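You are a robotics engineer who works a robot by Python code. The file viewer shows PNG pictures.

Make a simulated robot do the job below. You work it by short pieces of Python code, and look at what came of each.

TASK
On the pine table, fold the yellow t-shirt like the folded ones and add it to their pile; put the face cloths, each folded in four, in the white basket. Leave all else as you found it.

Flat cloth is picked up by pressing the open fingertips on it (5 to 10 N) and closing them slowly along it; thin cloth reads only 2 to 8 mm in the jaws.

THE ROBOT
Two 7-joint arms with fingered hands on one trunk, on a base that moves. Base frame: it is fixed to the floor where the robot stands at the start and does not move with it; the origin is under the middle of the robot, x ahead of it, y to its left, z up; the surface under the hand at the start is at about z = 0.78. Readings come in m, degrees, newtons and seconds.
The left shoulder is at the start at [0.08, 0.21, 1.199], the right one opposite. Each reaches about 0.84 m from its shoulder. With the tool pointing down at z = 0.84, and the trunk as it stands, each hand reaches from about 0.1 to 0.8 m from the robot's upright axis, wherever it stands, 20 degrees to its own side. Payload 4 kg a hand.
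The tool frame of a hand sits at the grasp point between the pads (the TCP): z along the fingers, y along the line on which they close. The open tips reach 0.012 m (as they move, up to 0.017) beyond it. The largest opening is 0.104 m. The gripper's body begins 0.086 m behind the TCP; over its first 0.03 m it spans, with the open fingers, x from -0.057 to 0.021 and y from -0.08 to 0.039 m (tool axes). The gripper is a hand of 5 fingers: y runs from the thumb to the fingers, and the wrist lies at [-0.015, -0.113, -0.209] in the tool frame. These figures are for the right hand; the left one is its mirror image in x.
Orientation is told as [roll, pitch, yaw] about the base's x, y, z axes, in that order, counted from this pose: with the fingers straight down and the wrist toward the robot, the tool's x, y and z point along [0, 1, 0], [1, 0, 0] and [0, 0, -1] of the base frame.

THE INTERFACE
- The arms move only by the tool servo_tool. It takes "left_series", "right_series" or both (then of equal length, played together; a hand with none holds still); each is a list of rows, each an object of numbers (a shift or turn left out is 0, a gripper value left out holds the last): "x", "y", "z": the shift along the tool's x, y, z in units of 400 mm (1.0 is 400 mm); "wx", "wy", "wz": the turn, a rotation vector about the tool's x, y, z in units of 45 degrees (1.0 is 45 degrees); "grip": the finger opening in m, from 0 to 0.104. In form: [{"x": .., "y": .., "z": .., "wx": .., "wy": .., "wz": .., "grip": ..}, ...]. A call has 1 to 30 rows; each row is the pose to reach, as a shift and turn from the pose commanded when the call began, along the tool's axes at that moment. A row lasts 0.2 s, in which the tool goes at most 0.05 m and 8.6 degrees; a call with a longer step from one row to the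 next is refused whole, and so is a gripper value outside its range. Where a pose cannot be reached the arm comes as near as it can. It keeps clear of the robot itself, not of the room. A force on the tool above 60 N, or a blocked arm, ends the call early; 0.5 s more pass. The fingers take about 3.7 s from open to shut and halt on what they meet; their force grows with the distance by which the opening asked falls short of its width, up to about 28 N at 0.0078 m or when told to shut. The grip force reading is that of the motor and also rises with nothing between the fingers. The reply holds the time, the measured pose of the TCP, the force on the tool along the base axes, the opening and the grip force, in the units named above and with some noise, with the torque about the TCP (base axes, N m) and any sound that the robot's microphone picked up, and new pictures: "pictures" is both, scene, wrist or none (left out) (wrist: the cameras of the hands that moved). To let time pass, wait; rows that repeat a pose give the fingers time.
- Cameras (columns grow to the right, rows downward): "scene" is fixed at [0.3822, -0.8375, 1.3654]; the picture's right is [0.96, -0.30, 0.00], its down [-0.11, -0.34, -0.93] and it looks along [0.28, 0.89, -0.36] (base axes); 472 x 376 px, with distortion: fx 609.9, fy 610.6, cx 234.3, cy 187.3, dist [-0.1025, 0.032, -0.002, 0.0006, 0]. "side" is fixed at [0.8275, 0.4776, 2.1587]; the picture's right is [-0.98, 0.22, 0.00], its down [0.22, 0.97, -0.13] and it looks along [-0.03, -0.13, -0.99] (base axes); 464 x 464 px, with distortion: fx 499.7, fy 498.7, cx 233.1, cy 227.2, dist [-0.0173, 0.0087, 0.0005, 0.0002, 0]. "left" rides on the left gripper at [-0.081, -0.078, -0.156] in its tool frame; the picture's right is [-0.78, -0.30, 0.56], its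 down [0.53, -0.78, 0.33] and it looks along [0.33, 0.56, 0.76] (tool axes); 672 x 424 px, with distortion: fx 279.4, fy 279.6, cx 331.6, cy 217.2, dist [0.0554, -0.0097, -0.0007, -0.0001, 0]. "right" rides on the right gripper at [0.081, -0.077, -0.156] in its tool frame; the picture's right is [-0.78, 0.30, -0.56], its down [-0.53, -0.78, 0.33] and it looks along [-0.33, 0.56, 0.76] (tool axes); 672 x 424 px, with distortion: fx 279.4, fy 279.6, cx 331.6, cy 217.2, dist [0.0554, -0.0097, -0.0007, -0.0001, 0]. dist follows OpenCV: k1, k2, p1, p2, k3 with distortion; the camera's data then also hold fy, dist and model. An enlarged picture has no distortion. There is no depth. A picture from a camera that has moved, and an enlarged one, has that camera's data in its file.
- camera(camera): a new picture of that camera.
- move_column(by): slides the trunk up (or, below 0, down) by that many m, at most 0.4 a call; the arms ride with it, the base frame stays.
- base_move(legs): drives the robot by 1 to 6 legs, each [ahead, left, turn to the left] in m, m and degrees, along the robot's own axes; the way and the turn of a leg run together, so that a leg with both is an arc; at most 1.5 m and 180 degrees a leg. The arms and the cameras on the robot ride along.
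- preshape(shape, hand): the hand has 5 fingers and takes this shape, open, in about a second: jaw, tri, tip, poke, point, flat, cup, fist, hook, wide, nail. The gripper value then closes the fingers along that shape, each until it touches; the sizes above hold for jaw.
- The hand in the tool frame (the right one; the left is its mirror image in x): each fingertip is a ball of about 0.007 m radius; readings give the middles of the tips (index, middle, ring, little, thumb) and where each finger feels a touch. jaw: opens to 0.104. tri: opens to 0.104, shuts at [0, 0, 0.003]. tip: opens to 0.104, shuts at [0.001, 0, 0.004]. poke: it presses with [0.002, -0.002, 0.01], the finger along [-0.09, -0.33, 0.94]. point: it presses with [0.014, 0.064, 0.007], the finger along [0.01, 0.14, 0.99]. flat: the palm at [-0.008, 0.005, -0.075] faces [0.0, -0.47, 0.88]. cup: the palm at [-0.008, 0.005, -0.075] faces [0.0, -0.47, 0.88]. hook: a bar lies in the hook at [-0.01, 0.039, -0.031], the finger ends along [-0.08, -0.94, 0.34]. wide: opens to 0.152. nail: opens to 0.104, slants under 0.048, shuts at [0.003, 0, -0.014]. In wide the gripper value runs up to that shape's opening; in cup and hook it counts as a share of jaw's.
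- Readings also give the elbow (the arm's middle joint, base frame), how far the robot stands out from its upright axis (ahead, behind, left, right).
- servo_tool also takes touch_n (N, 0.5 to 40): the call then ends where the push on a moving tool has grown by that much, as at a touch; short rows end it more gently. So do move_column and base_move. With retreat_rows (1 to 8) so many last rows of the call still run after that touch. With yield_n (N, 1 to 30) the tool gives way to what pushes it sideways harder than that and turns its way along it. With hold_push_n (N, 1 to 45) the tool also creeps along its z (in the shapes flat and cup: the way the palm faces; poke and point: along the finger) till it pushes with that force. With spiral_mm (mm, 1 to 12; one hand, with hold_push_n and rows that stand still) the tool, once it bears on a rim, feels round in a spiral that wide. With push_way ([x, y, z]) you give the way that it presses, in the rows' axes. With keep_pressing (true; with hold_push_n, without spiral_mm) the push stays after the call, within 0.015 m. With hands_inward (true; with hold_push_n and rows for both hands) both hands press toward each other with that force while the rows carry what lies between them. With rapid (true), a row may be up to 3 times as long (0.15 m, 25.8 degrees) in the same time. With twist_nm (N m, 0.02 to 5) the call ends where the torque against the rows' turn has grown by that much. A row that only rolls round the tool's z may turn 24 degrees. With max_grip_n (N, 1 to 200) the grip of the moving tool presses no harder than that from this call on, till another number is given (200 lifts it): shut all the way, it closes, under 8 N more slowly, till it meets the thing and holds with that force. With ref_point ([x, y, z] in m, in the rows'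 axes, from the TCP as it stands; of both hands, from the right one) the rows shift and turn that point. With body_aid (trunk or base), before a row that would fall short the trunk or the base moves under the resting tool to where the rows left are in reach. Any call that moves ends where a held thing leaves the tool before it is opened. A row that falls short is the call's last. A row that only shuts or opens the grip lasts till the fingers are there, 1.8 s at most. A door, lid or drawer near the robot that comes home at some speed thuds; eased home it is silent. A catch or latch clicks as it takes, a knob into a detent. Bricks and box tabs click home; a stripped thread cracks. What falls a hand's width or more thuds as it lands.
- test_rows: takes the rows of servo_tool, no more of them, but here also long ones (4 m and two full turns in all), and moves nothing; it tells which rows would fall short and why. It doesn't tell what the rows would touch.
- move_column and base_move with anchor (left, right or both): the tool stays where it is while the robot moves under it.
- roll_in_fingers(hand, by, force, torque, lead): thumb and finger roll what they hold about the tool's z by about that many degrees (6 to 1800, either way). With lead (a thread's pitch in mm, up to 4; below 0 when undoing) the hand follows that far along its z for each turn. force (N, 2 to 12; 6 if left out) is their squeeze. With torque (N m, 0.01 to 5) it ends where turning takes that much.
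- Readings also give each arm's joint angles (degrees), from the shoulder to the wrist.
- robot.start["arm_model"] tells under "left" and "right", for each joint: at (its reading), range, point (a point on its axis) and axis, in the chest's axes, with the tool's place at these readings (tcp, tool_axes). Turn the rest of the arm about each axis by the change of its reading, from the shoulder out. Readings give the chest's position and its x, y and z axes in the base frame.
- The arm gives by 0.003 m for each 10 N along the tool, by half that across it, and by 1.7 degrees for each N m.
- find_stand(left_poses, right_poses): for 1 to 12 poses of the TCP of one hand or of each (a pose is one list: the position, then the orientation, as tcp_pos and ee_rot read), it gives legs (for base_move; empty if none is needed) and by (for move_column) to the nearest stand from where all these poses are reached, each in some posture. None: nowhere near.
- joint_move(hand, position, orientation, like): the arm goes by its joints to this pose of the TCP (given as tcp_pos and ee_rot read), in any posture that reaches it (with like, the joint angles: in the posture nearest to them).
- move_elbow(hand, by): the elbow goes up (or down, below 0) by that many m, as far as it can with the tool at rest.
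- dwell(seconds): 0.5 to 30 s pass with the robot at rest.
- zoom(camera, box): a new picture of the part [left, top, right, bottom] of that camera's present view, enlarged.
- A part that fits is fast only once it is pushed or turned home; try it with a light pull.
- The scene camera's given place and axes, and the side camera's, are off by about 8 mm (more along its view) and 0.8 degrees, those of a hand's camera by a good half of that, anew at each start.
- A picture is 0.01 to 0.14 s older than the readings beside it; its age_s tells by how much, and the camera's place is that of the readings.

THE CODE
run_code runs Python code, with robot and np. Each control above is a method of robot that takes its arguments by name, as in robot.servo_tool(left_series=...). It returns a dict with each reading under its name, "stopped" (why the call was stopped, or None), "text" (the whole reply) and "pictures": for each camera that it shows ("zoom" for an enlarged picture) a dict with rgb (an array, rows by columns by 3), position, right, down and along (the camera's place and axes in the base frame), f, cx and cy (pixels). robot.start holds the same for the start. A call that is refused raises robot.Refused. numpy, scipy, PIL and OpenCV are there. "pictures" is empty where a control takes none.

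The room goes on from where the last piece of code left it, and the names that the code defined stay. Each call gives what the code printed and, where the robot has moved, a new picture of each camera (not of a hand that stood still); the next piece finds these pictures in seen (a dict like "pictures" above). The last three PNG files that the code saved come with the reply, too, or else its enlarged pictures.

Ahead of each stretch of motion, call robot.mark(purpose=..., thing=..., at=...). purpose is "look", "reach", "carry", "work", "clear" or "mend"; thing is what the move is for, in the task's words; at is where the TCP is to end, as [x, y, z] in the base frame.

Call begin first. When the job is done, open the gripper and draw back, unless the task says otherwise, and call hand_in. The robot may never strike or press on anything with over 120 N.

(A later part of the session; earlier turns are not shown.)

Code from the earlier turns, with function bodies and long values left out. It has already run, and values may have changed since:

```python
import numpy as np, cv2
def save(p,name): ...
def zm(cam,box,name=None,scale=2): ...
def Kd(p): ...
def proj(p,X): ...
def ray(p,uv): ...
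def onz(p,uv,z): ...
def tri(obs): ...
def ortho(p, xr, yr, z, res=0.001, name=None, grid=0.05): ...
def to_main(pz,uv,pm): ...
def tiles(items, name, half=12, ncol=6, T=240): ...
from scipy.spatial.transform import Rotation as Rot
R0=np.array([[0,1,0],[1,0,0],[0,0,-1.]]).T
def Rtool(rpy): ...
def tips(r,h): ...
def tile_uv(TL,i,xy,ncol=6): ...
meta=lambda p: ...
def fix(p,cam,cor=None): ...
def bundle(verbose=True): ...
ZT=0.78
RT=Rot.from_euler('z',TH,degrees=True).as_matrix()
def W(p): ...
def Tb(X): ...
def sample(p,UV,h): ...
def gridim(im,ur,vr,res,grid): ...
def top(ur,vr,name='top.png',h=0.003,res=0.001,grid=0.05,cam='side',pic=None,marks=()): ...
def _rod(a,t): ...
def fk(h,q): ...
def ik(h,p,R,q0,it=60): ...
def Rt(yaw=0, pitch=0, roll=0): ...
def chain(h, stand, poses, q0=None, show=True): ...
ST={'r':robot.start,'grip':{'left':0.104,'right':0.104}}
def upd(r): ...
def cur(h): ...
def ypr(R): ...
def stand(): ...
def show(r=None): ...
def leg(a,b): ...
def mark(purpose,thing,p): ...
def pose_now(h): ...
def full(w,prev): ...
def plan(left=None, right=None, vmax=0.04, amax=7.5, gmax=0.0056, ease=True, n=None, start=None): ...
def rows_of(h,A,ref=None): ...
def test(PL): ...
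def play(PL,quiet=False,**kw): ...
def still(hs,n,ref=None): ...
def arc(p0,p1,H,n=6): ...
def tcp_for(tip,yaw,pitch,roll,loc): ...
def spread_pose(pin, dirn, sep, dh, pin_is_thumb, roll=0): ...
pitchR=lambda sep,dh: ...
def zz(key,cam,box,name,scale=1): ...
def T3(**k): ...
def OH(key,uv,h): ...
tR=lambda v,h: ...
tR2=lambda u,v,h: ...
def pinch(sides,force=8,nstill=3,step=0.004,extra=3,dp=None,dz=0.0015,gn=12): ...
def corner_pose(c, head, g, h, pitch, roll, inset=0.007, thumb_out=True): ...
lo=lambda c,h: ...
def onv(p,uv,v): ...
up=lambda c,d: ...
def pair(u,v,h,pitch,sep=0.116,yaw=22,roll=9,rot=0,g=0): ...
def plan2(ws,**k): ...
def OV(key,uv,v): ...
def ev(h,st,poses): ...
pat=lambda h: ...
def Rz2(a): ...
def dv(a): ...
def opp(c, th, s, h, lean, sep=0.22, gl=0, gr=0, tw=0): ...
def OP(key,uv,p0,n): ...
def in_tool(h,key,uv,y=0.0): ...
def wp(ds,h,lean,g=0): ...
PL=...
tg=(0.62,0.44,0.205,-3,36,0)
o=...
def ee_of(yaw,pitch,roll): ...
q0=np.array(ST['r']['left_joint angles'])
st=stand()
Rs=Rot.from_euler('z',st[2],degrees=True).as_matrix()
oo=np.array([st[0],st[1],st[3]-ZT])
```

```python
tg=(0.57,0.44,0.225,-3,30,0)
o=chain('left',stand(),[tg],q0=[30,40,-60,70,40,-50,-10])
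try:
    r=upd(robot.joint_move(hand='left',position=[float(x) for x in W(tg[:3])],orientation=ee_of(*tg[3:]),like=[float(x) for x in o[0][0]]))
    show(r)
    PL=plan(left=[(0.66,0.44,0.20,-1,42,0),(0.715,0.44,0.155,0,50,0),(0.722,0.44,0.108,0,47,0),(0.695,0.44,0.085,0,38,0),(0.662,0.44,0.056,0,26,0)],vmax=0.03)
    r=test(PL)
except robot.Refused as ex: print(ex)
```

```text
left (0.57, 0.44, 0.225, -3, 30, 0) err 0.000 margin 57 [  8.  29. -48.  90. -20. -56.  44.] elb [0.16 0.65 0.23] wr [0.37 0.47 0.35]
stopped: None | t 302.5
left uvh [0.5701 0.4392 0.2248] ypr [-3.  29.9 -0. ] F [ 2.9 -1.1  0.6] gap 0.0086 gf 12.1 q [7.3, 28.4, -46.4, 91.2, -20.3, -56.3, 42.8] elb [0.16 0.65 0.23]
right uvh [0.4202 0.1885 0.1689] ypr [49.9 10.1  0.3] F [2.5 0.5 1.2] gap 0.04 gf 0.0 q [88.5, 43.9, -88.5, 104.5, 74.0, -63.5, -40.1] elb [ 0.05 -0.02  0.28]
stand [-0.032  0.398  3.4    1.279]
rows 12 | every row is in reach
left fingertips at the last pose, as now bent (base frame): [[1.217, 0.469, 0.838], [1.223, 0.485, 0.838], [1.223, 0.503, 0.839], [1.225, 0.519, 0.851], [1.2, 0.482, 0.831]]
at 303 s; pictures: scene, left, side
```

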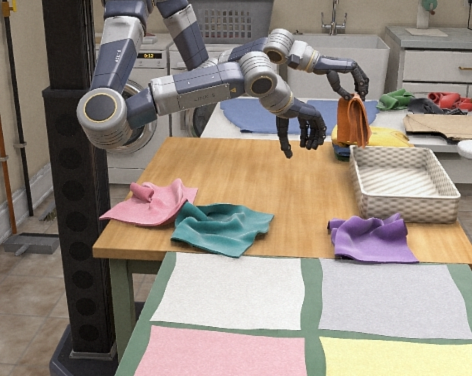

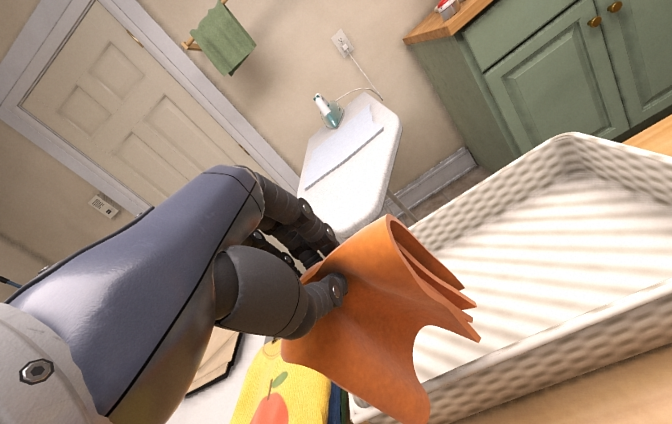

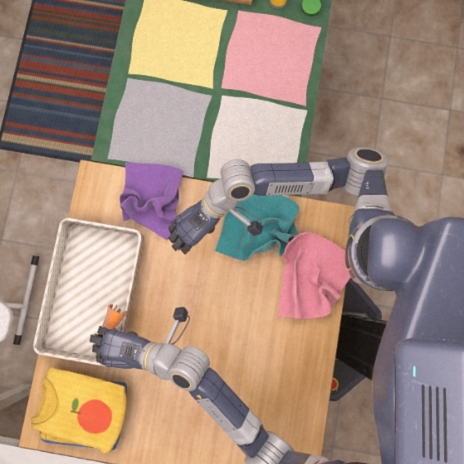

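```python
PL=plan(left=[(0.66,0.44,0.205,-1,42,0),(0.712,0.44,0.165,0,49,0),(0.722,0.44,0.125,0,50,0)],vmax=0.035)
r=play(PL)
zz('s','scene',[340,90,470,210],'a.png',2)
zz('t','side',[25,290,125,375],'b.png',2)
```

```text
stopped: None | t 309.0
left uvh [0.7222 0.4409 0.126 ] ypr [-0.2 50.1  0.4] F [ 2.1  1.4 -1.8] gap 0.0093 gf 12.0 q [-11.1, 46.9, -47.4, 24.6, -88.8, -34.4, 131.5] elb [0.24 0.6  0.28]
right uvh [0.4203 0.1884 0.1688] ypr [49.9 10.1  0.3] F [2.5 0.5 1.4] gap 0.04 gf 0.0 q [88.6, 43.9, -88.6, 104.6, 74.0, -63.5, -40.1] elb [ 0.05 -0.02  0.28]
  > left joints allow a turn about the tool's z of: [60.0, -30.0]
stand [-0.032  0.398  3.4    1.279]
Traceback (most recent call last):
  File "code114", line 3, in <module>
    zz('s','scene',[340,90,470,210],'a.png',2)
    ~~^^^^^^^^^^^^^^^^^^^^^^^^^^^^^^^^^^^^^^^^
  File "code29", line 11, in zz
    Z[key]=(fix(zm(cam,box,name,scale),cam),scale); return Z[key][0]
            ~~~^^^^^^^^^^^^^^^^^^^^^^^^^^^^
  File "code7", line 9, in fix
    R=Rc(p); q=dict(p); q['position']=np.array(p['position'])+k[3:]@R
TypeError: 'numpy.ndarray' object is not callable
at 309 s; pictures: scene, left, side, a.png
```

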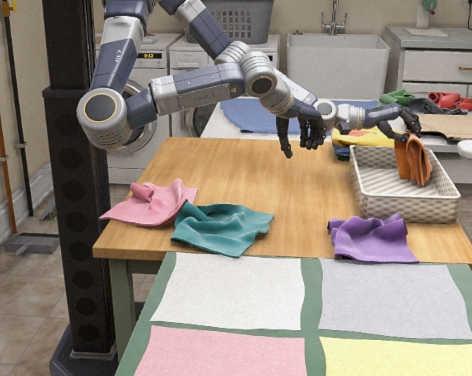

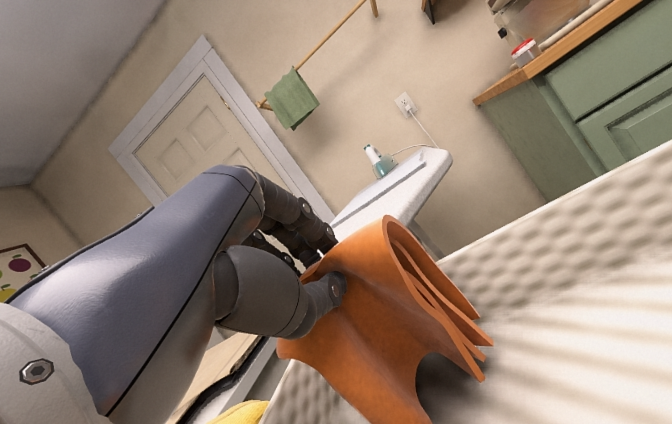

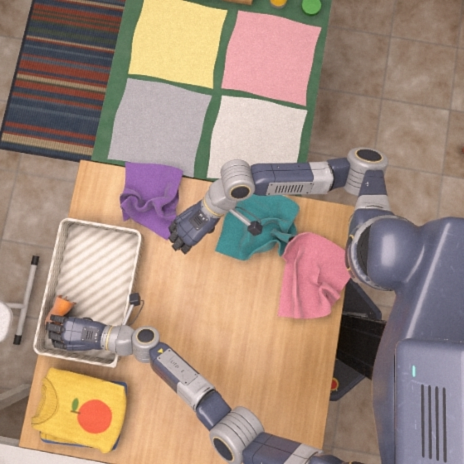

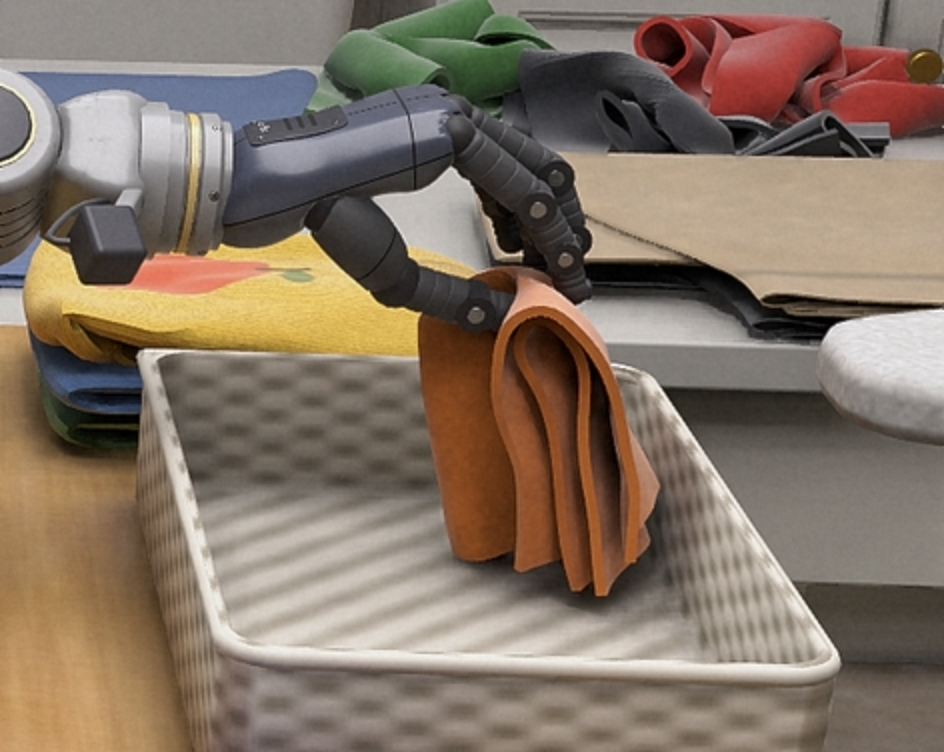

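```python
def Rc(p): return np.array([p['right'],p['down'],p['along']],float)
zz('s','scene',[340,90,470,210],'a.png',2)
zz('l','left',[260,190,560,424],'b.png',2)
zz('t','side',[25,280,115,370],'c.png',2)
```

```text
at 309 s; pictures: a.png, b.png, c.png
```

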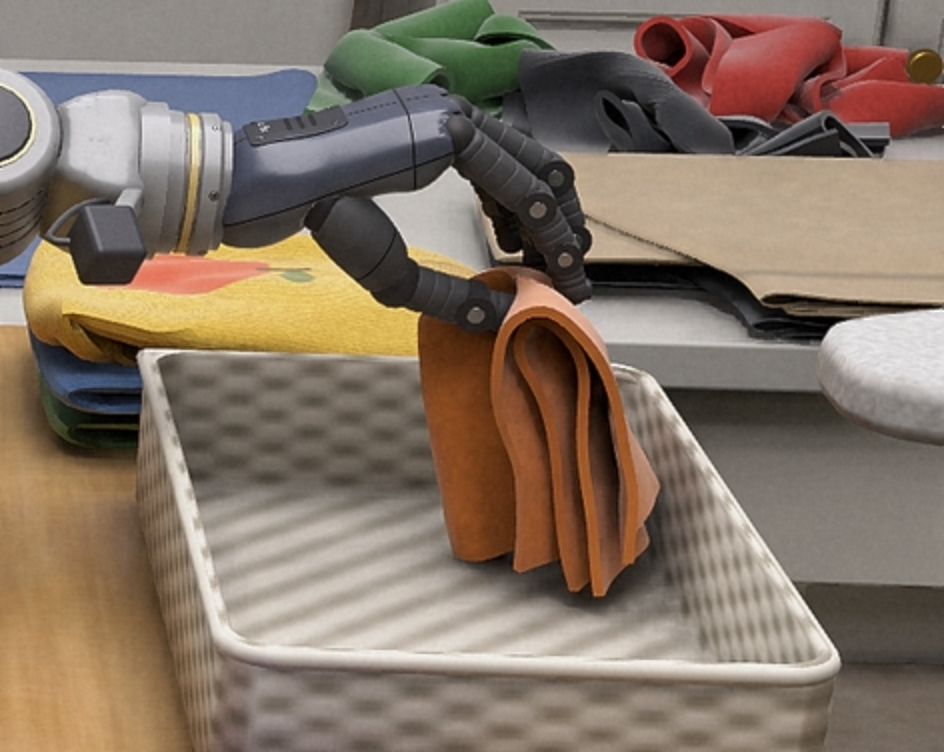

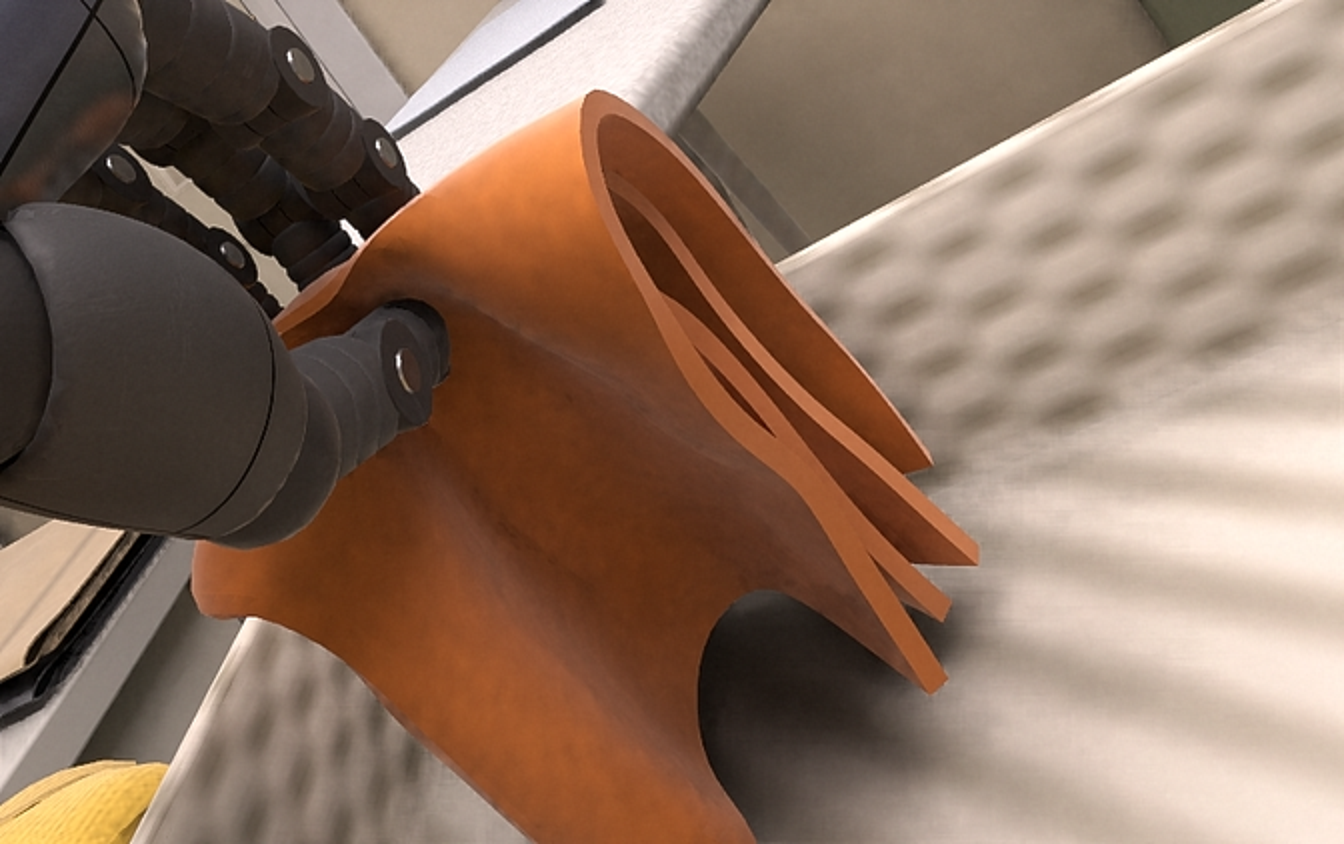

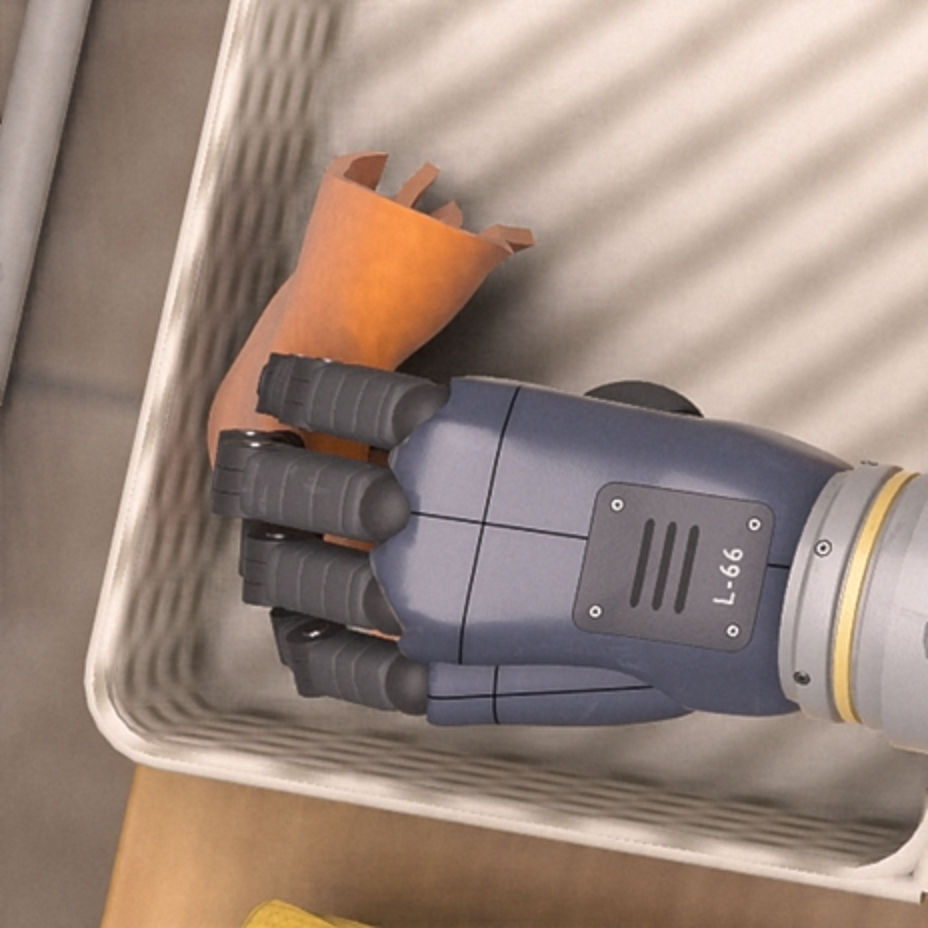

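```python
T3(s=(517,570),l=(938,688),t=(532,240)); T3(s=(574,589),l=(947,612),t=(458,208)); T3(s=(599,596),l=(978,555),t=(433,168)); T3(s=(630,563),l=(932,462),t=(385,157))
print(OV('s',(460,560),0.47).round(3),OV('s',(458,560),0.45).round(3))
```

```text
[0.7184 0.3984 0.0229] [np.float64(0.0011), np.float64(0.0011), np.float64(0.0002)]
[0.7413 0.394  0.0167] [np.float64(0.0013), np.float64(0.0013), np.float64(0.0003)]
[0.7497 0.3845 0.018 ] [np.float64(0.0009), np.float64(0.0009), np.float64(0.0)]
[0.759  0.3827 0.0332] [np.float64(0.0019), np.float64(0.001), np.float64(0.0011)]
[0.71  0.47  0.001] [0.705 0.45  0.008]
at 309 s; pictures: none, as the robot has not moved
```

```python
PL=plan(left=[(0.722,0.442,0.113,0,49,0),(0.688,0.444,0.102,0,44,0),(0.658,0.445,0.08,0,35,0),(0.652,0.445,0.062,0,27,0)],vmax=0.02)
r=test(PL)
if 'every row' in r['text']:
    r=play(PL)
    zz('s','scene',[330,90,460,210],'a.png',2)
    zz('l','left',[260,150,560,384],'b.png',2)
    zz('t','side',[25,280,125,380],'c.png',2)
```

```text
rows 8 | every row is in reach
left fingertips at the last pose, as now bent (base frame): [[1.21, 0.477, 0.843], [1.216, 0.493, 0.843], [1.215, 0.511, 0.844], [1.217, 0.527, 0.856], [1.193, 0.49, 0.837]]
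stopped: None | t 311.8
left uvh [0.6521 0.445  0.0621] ypr [-0.1 27.  -0.3] F [ 2.1  1.1 -1.4] gap 0.0091 gf 12.2 q [-7.0, 35.9, -35.0, 45.7, -39.5, -29.7, 69.7] elb [0.2  0.61 0.25]
right uvh [0.4203 0.1884 0.1688] ypr [49.9 10.1  0.3] F [2.6 0.4 1.3] gap 0.04 gf 0.0 q [88.5, 43.9, -88.5, 104.5, 74.0, -63.5, -40.1] elb [ 0.05 -0.02  0.28]
  > left joints allow a turn about the tool's z of: [40.0, -60.0]
stand [-0.032  0.398  3.4    1.279]
at 313 s; pictures: scene, left, side, a.png, b.png, c.png
```

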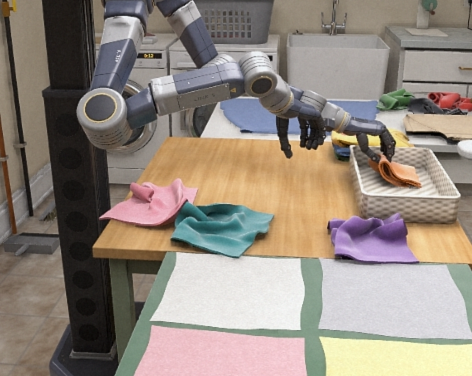

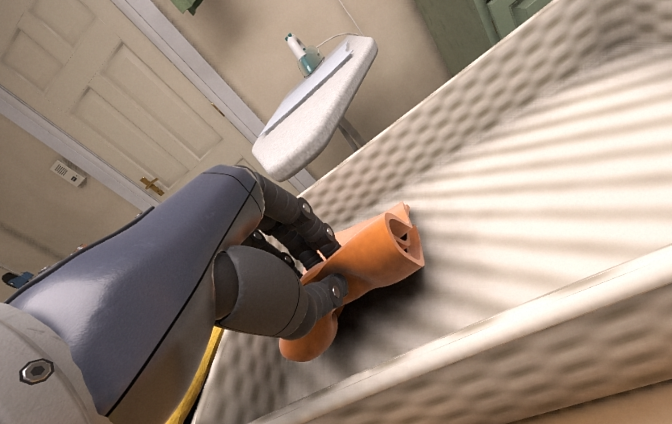

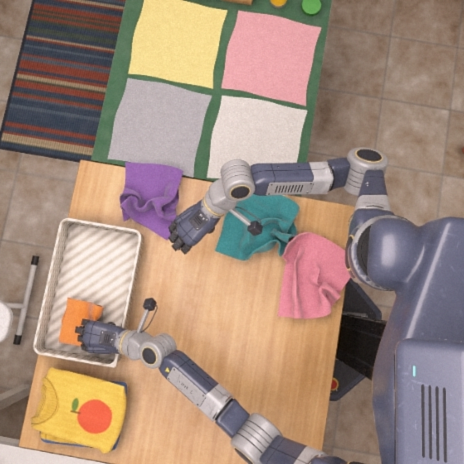

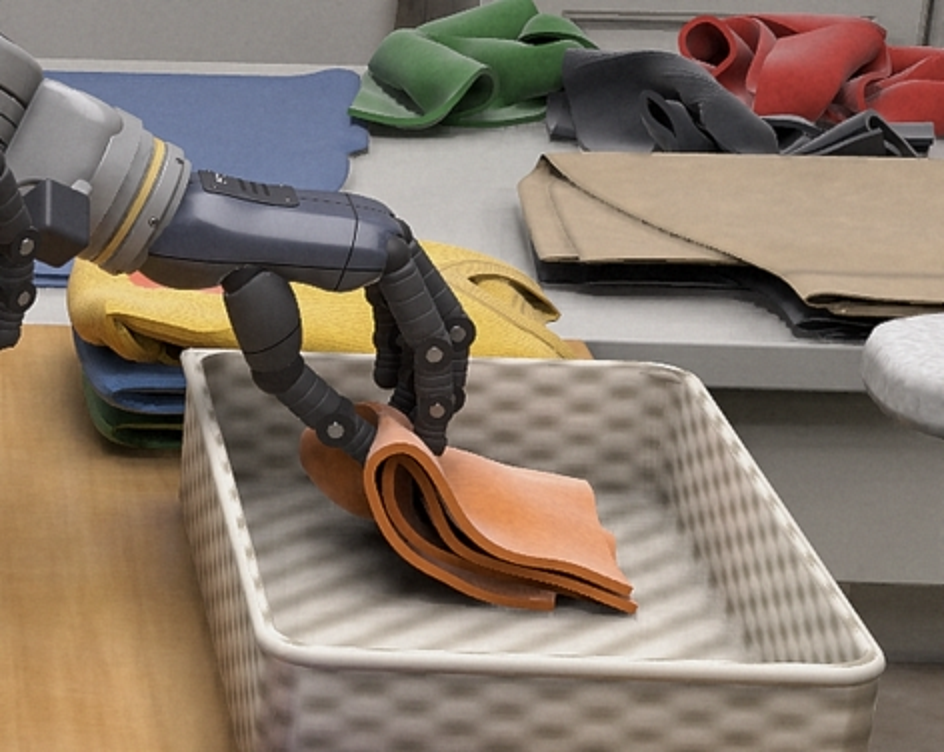

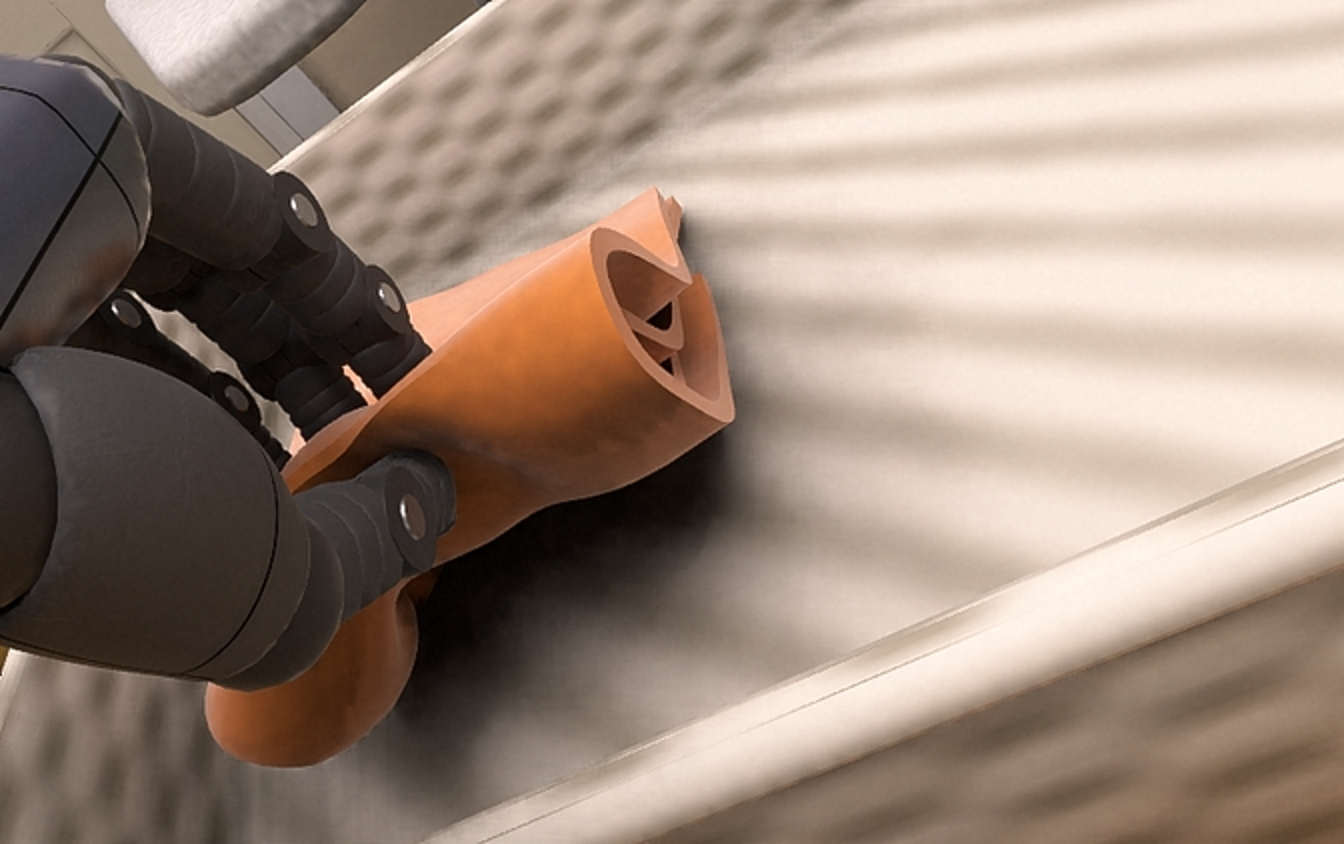

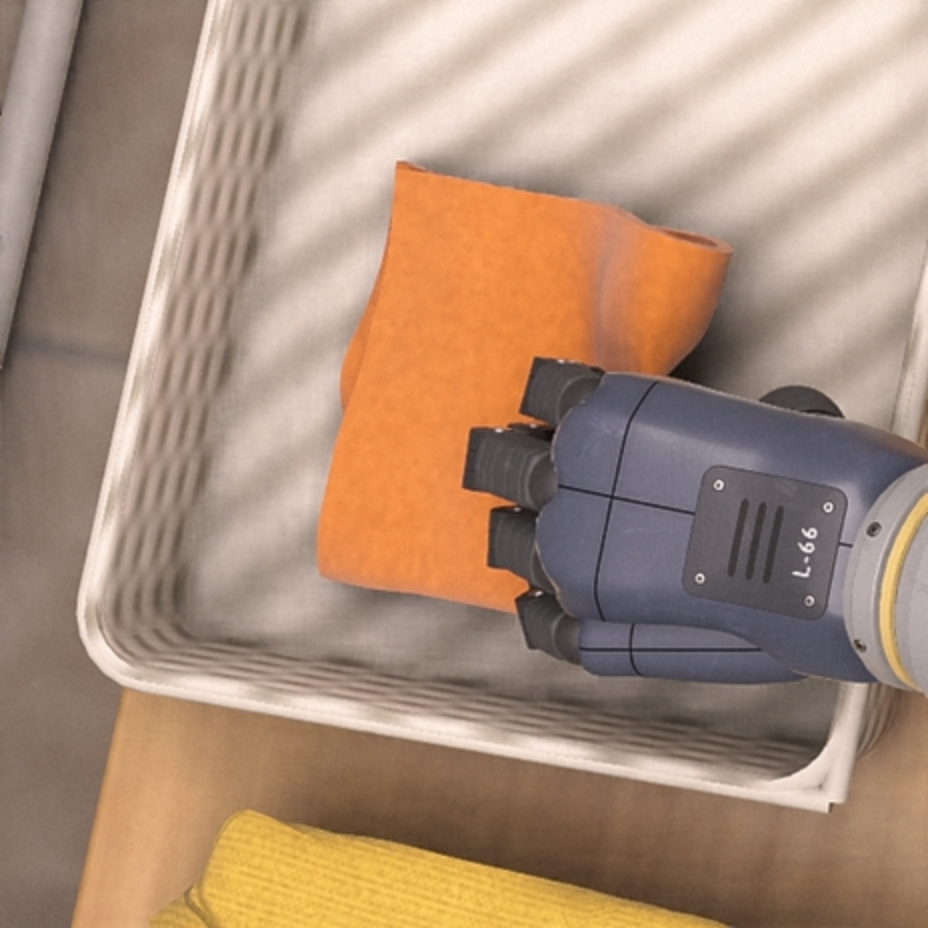

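```python
PL=plan(left=[(0.648,0.445,0.078,0,42,0),(0.645,0.445,0.087,0,60,0)],vmax=0.02)
r=test(PL)
if 'every row' in r['text']:
    r=play(PL)
    zz('s','scene',[330,90,460,210],'a.png',2)
```

```text
rows 7 | every row is in reach
left fingertips at the last pose, as now bent (base frame): [[1.199, 0.481, 0.876], [1.205, 0.497, 0.876], [1.207, 0.515, 0.872], [1.202, 0.533, 0.879], [1.189, 0.492, 0.858]]
stopped: None | t 319.6
left uvh [0.6447 0.4443 0.0859] ypr [ 0.1 59.9  0.1] F [ 2.7  1.2 -0.8] gap 0.0094 gf 11.2 q [-8.9, 33.9, -50.7, 29.7, -104.8, -51.0, 144.0] elb [0.19 0.61 0.24]
right uvh [0.4203 0.1885 0.1688] ypr [49.9 10.1  0.3] F [2.6 0.4 1.3] gap 0.04 gf 0.0 q [88.5, 43.9, -88.5, 104.5, 74.0, -63.5, -40.1] elb [ 0.05 -0.02  0.28]
  > left joints allow a turn about the tool's z of: [120.0, -60.0]
stand [-0.032  0.398  3.4    1.279]
at 320 s; pictures: scene, left, side, a.png
```

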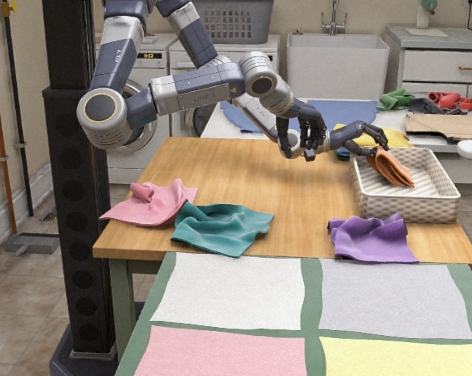

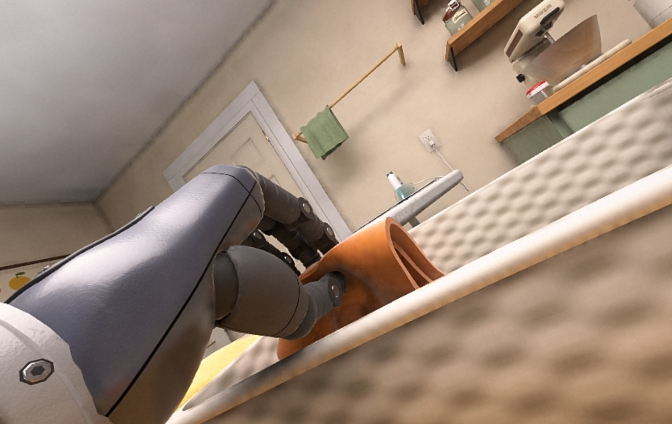

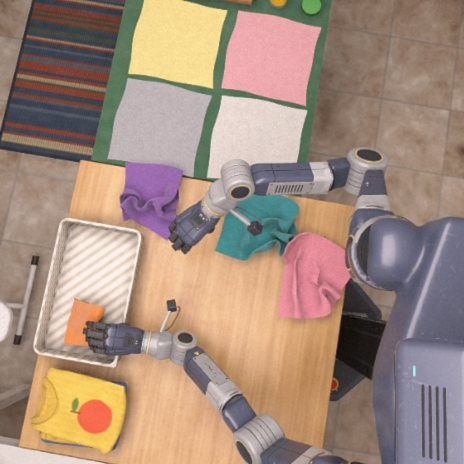

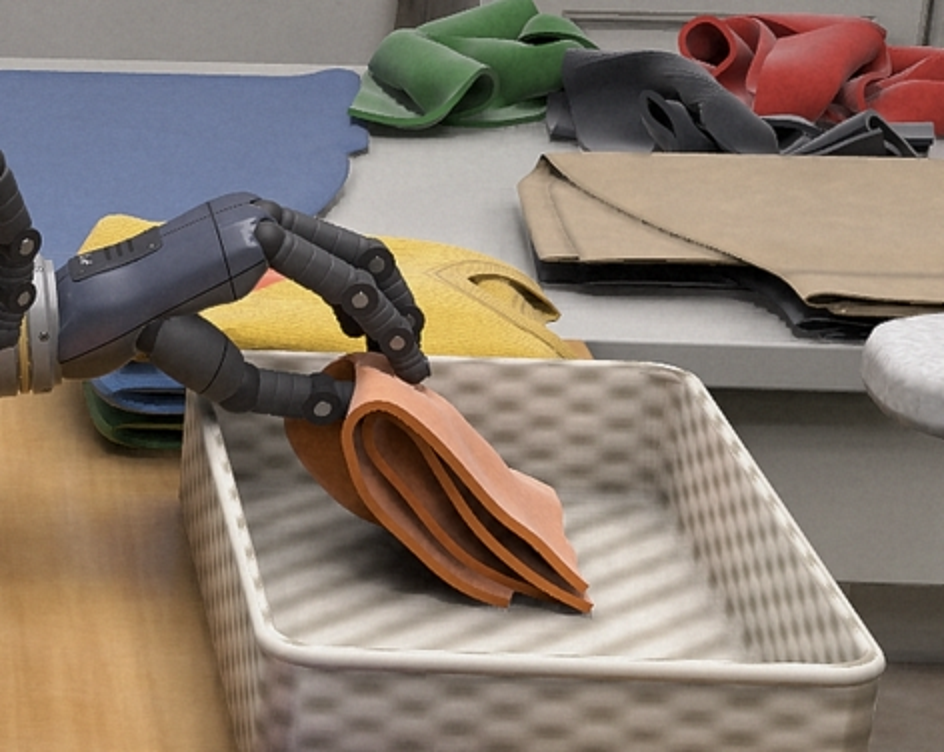

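```python
PL=plan(left=[(0.662,0.445,0.066,0,50,0),(0.678,0.445,0.048,0,43,0),(0.692,0.445,0.038,0,39,0)],vmax=0.012)
r=test(PL)
if 'every row' in r['text']:
    r=play(PL)
    zz('s','scene',[340,100,460,210],'a.png',2)
    zz('l','left',[260,130,560,364],'b.png',2)
    zz('t','side',[25,280,125,380],'c.png',2)
```

```text
rows 8 | every row is in reach
left fingertips at the last pose, as now bent (base frame): [[1.247, 0.462, 0.824], [1.252, 0.478, 0.823], [1.252, 0.497, 0.822], [1.251, 0.513, 0.833], [1.232, 0.475, 0.813]]
stopped: None | t 321.9
left uvh [0.6923 0.4447 0.0394] ypr [ 0.1 39.2 -0.1] F [0.5 0.6 3.4] gap 0.0093 gf 11.7 q [-15.9, 45.9, -42.6, 14.3, -90.2, -29.3, 135.5] elb [0.24 0.58 0.28]
right uvh [0.42   0.1884 0.1689] ypr [49.9 10.2  0.3] F [2.5 0.4 1.2] gap 0.04 gf 0.0 q [88.5, 43.9, -88.6, 104.5, 73.9, -63.5, -40.1] elb [ 0.05 -0.02  0.28]
  > left joints allow a turn about the tool's z of: [40.0, -10.0]
stand [-0.032  0.398  3.4    1.279]
at 322 s; pictures: scene, left, side, a.png, b.png, c.png
```

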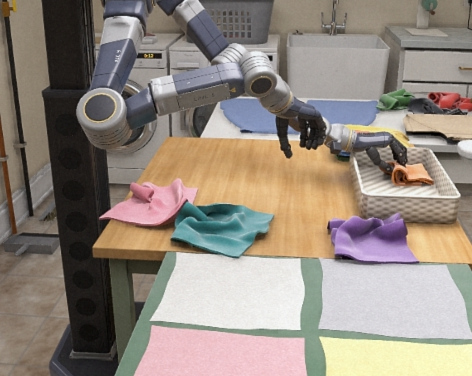

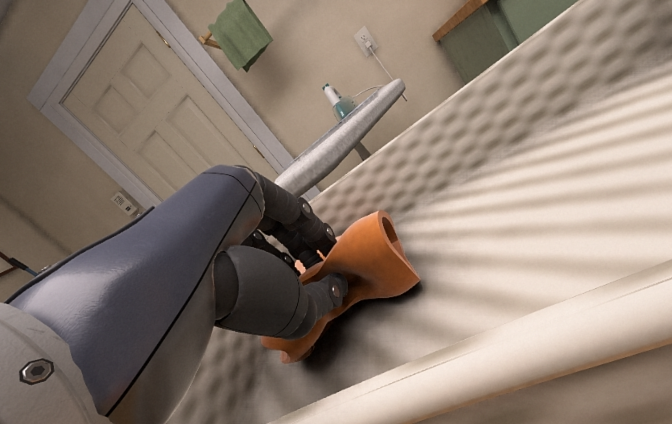

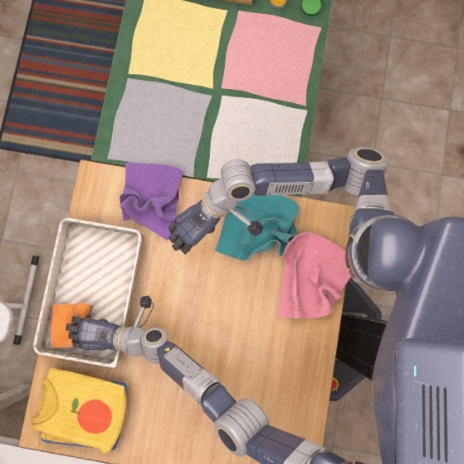

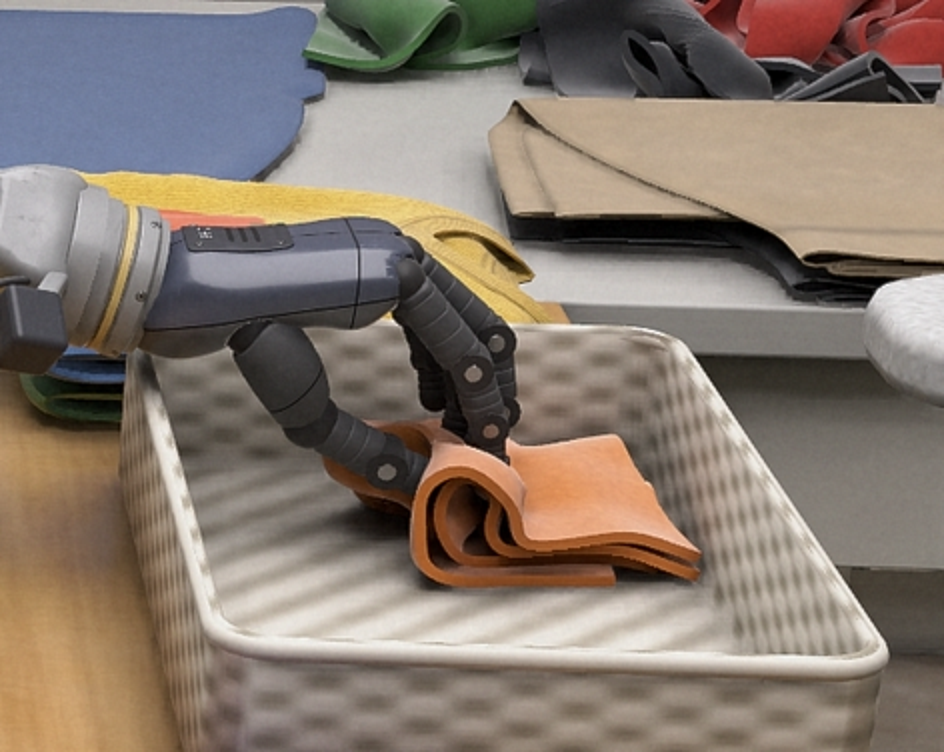

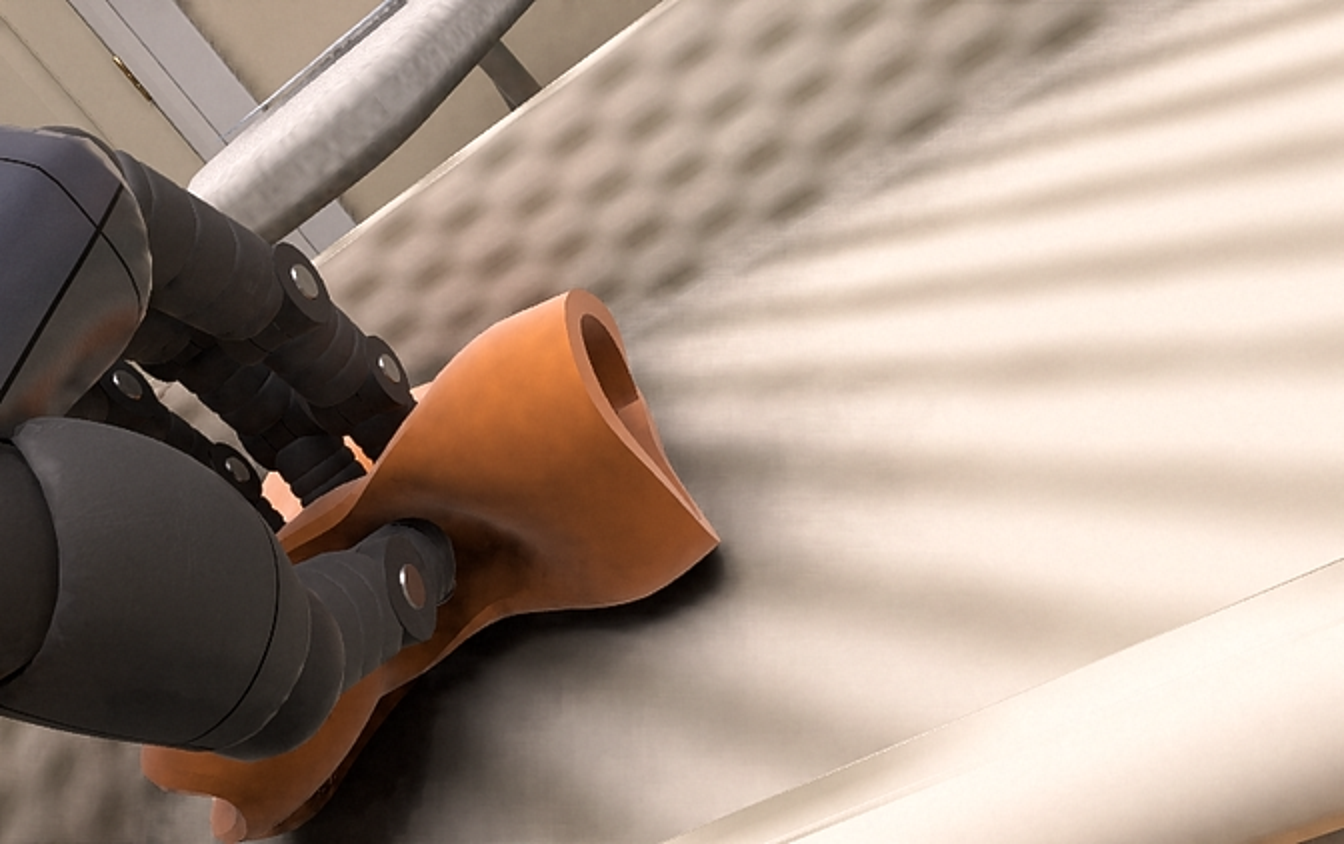

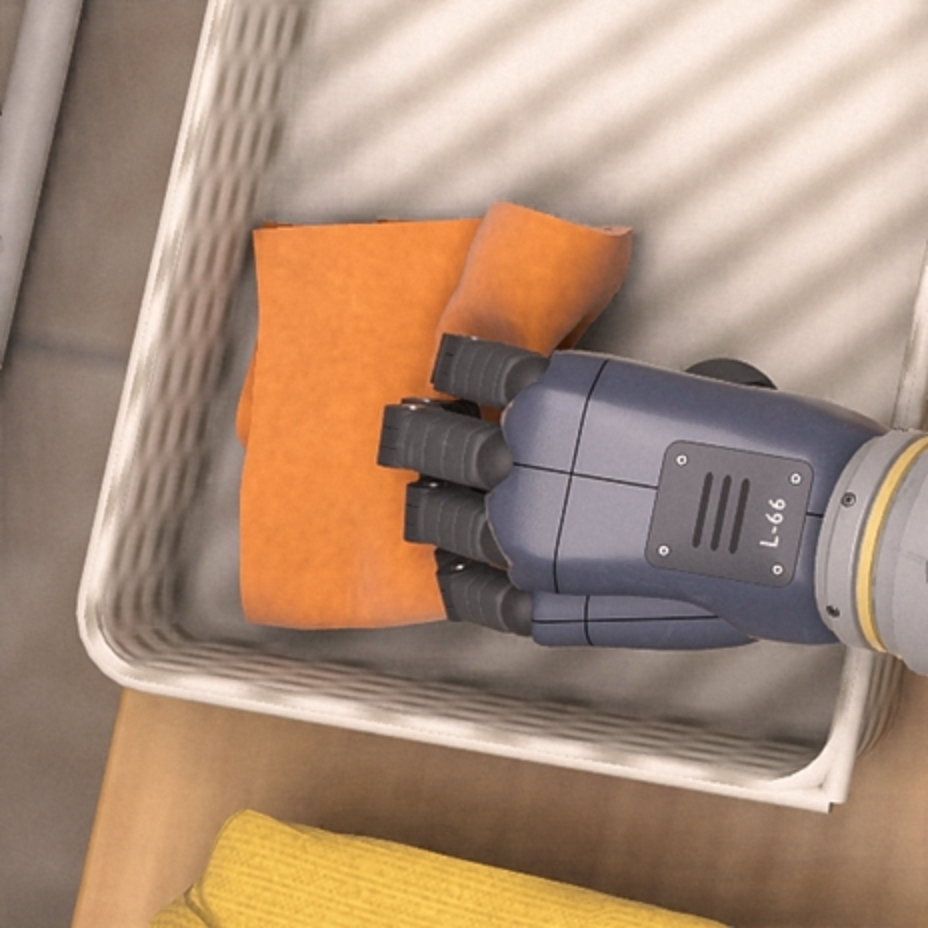

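```python
mark('mend','orange face cloth',(0.45,0.39,0.035))
d=dv(-55); p0=np.array([0.395,0.475])
PL=plan(left=[(0.685,0.445,0.09,0,38,0),(0.665,0.447,0.18,-3,32,0),(0.55,0.46,0.205,-25,15,0),(0.42,0.475,0.17,-48,0,0),(*p0,0.135,-55,-8,0)],vmax=0.04)
r=test(PL)
if 'every row' in r['text']:
    r=play(PL)
    zz('s','scene',[230,90,370,200],'a.png',2)
    zz('l','left',[230,160,560,424],'b.png',2)
    zz('r','right',[0,0,330,230],'c.png',2)
```

```text
rows 15 | every row is in reach
left fingertips at the last pose, as now bent (base frame): [[0.97, 0.601, 0.909], [0.986, 0.605, 0.909], [1.002, 0.614, 0.913], [1.017, 0.615, 0.925], [0.971, 0.623, 0.914]]
stopped: None | t 325.2
left uvh [0.395  0.4769 0.1351] ypr [-55.1  -8.   -0. ] F [0.6 1.5 1. ] gap 0.009 gf 11.5 q [25.9, 23.3, -49.0, 99.6, 32.9, -88.3, -26.8] elb [0.12 0.67 0.22]
right uvh [0.4203 0.1886 0.1688] ypr [49.9 10.1  0.3] F [2.2 0.7 0.8] gap 0.04 gf 0.0 q [88.5, 43.9, -88.5, 104.4, 73.9, -63.5, -40.1] elb [ 0.05 -0.02  0.28]
  > left joints allow a turn about the tool's z of: [170.0, -100.0]
stand [-0.032  0.398  3.4    1.28 ]
at 326 s; pictures: scene, left, side, a.png, b.png, c.png
```

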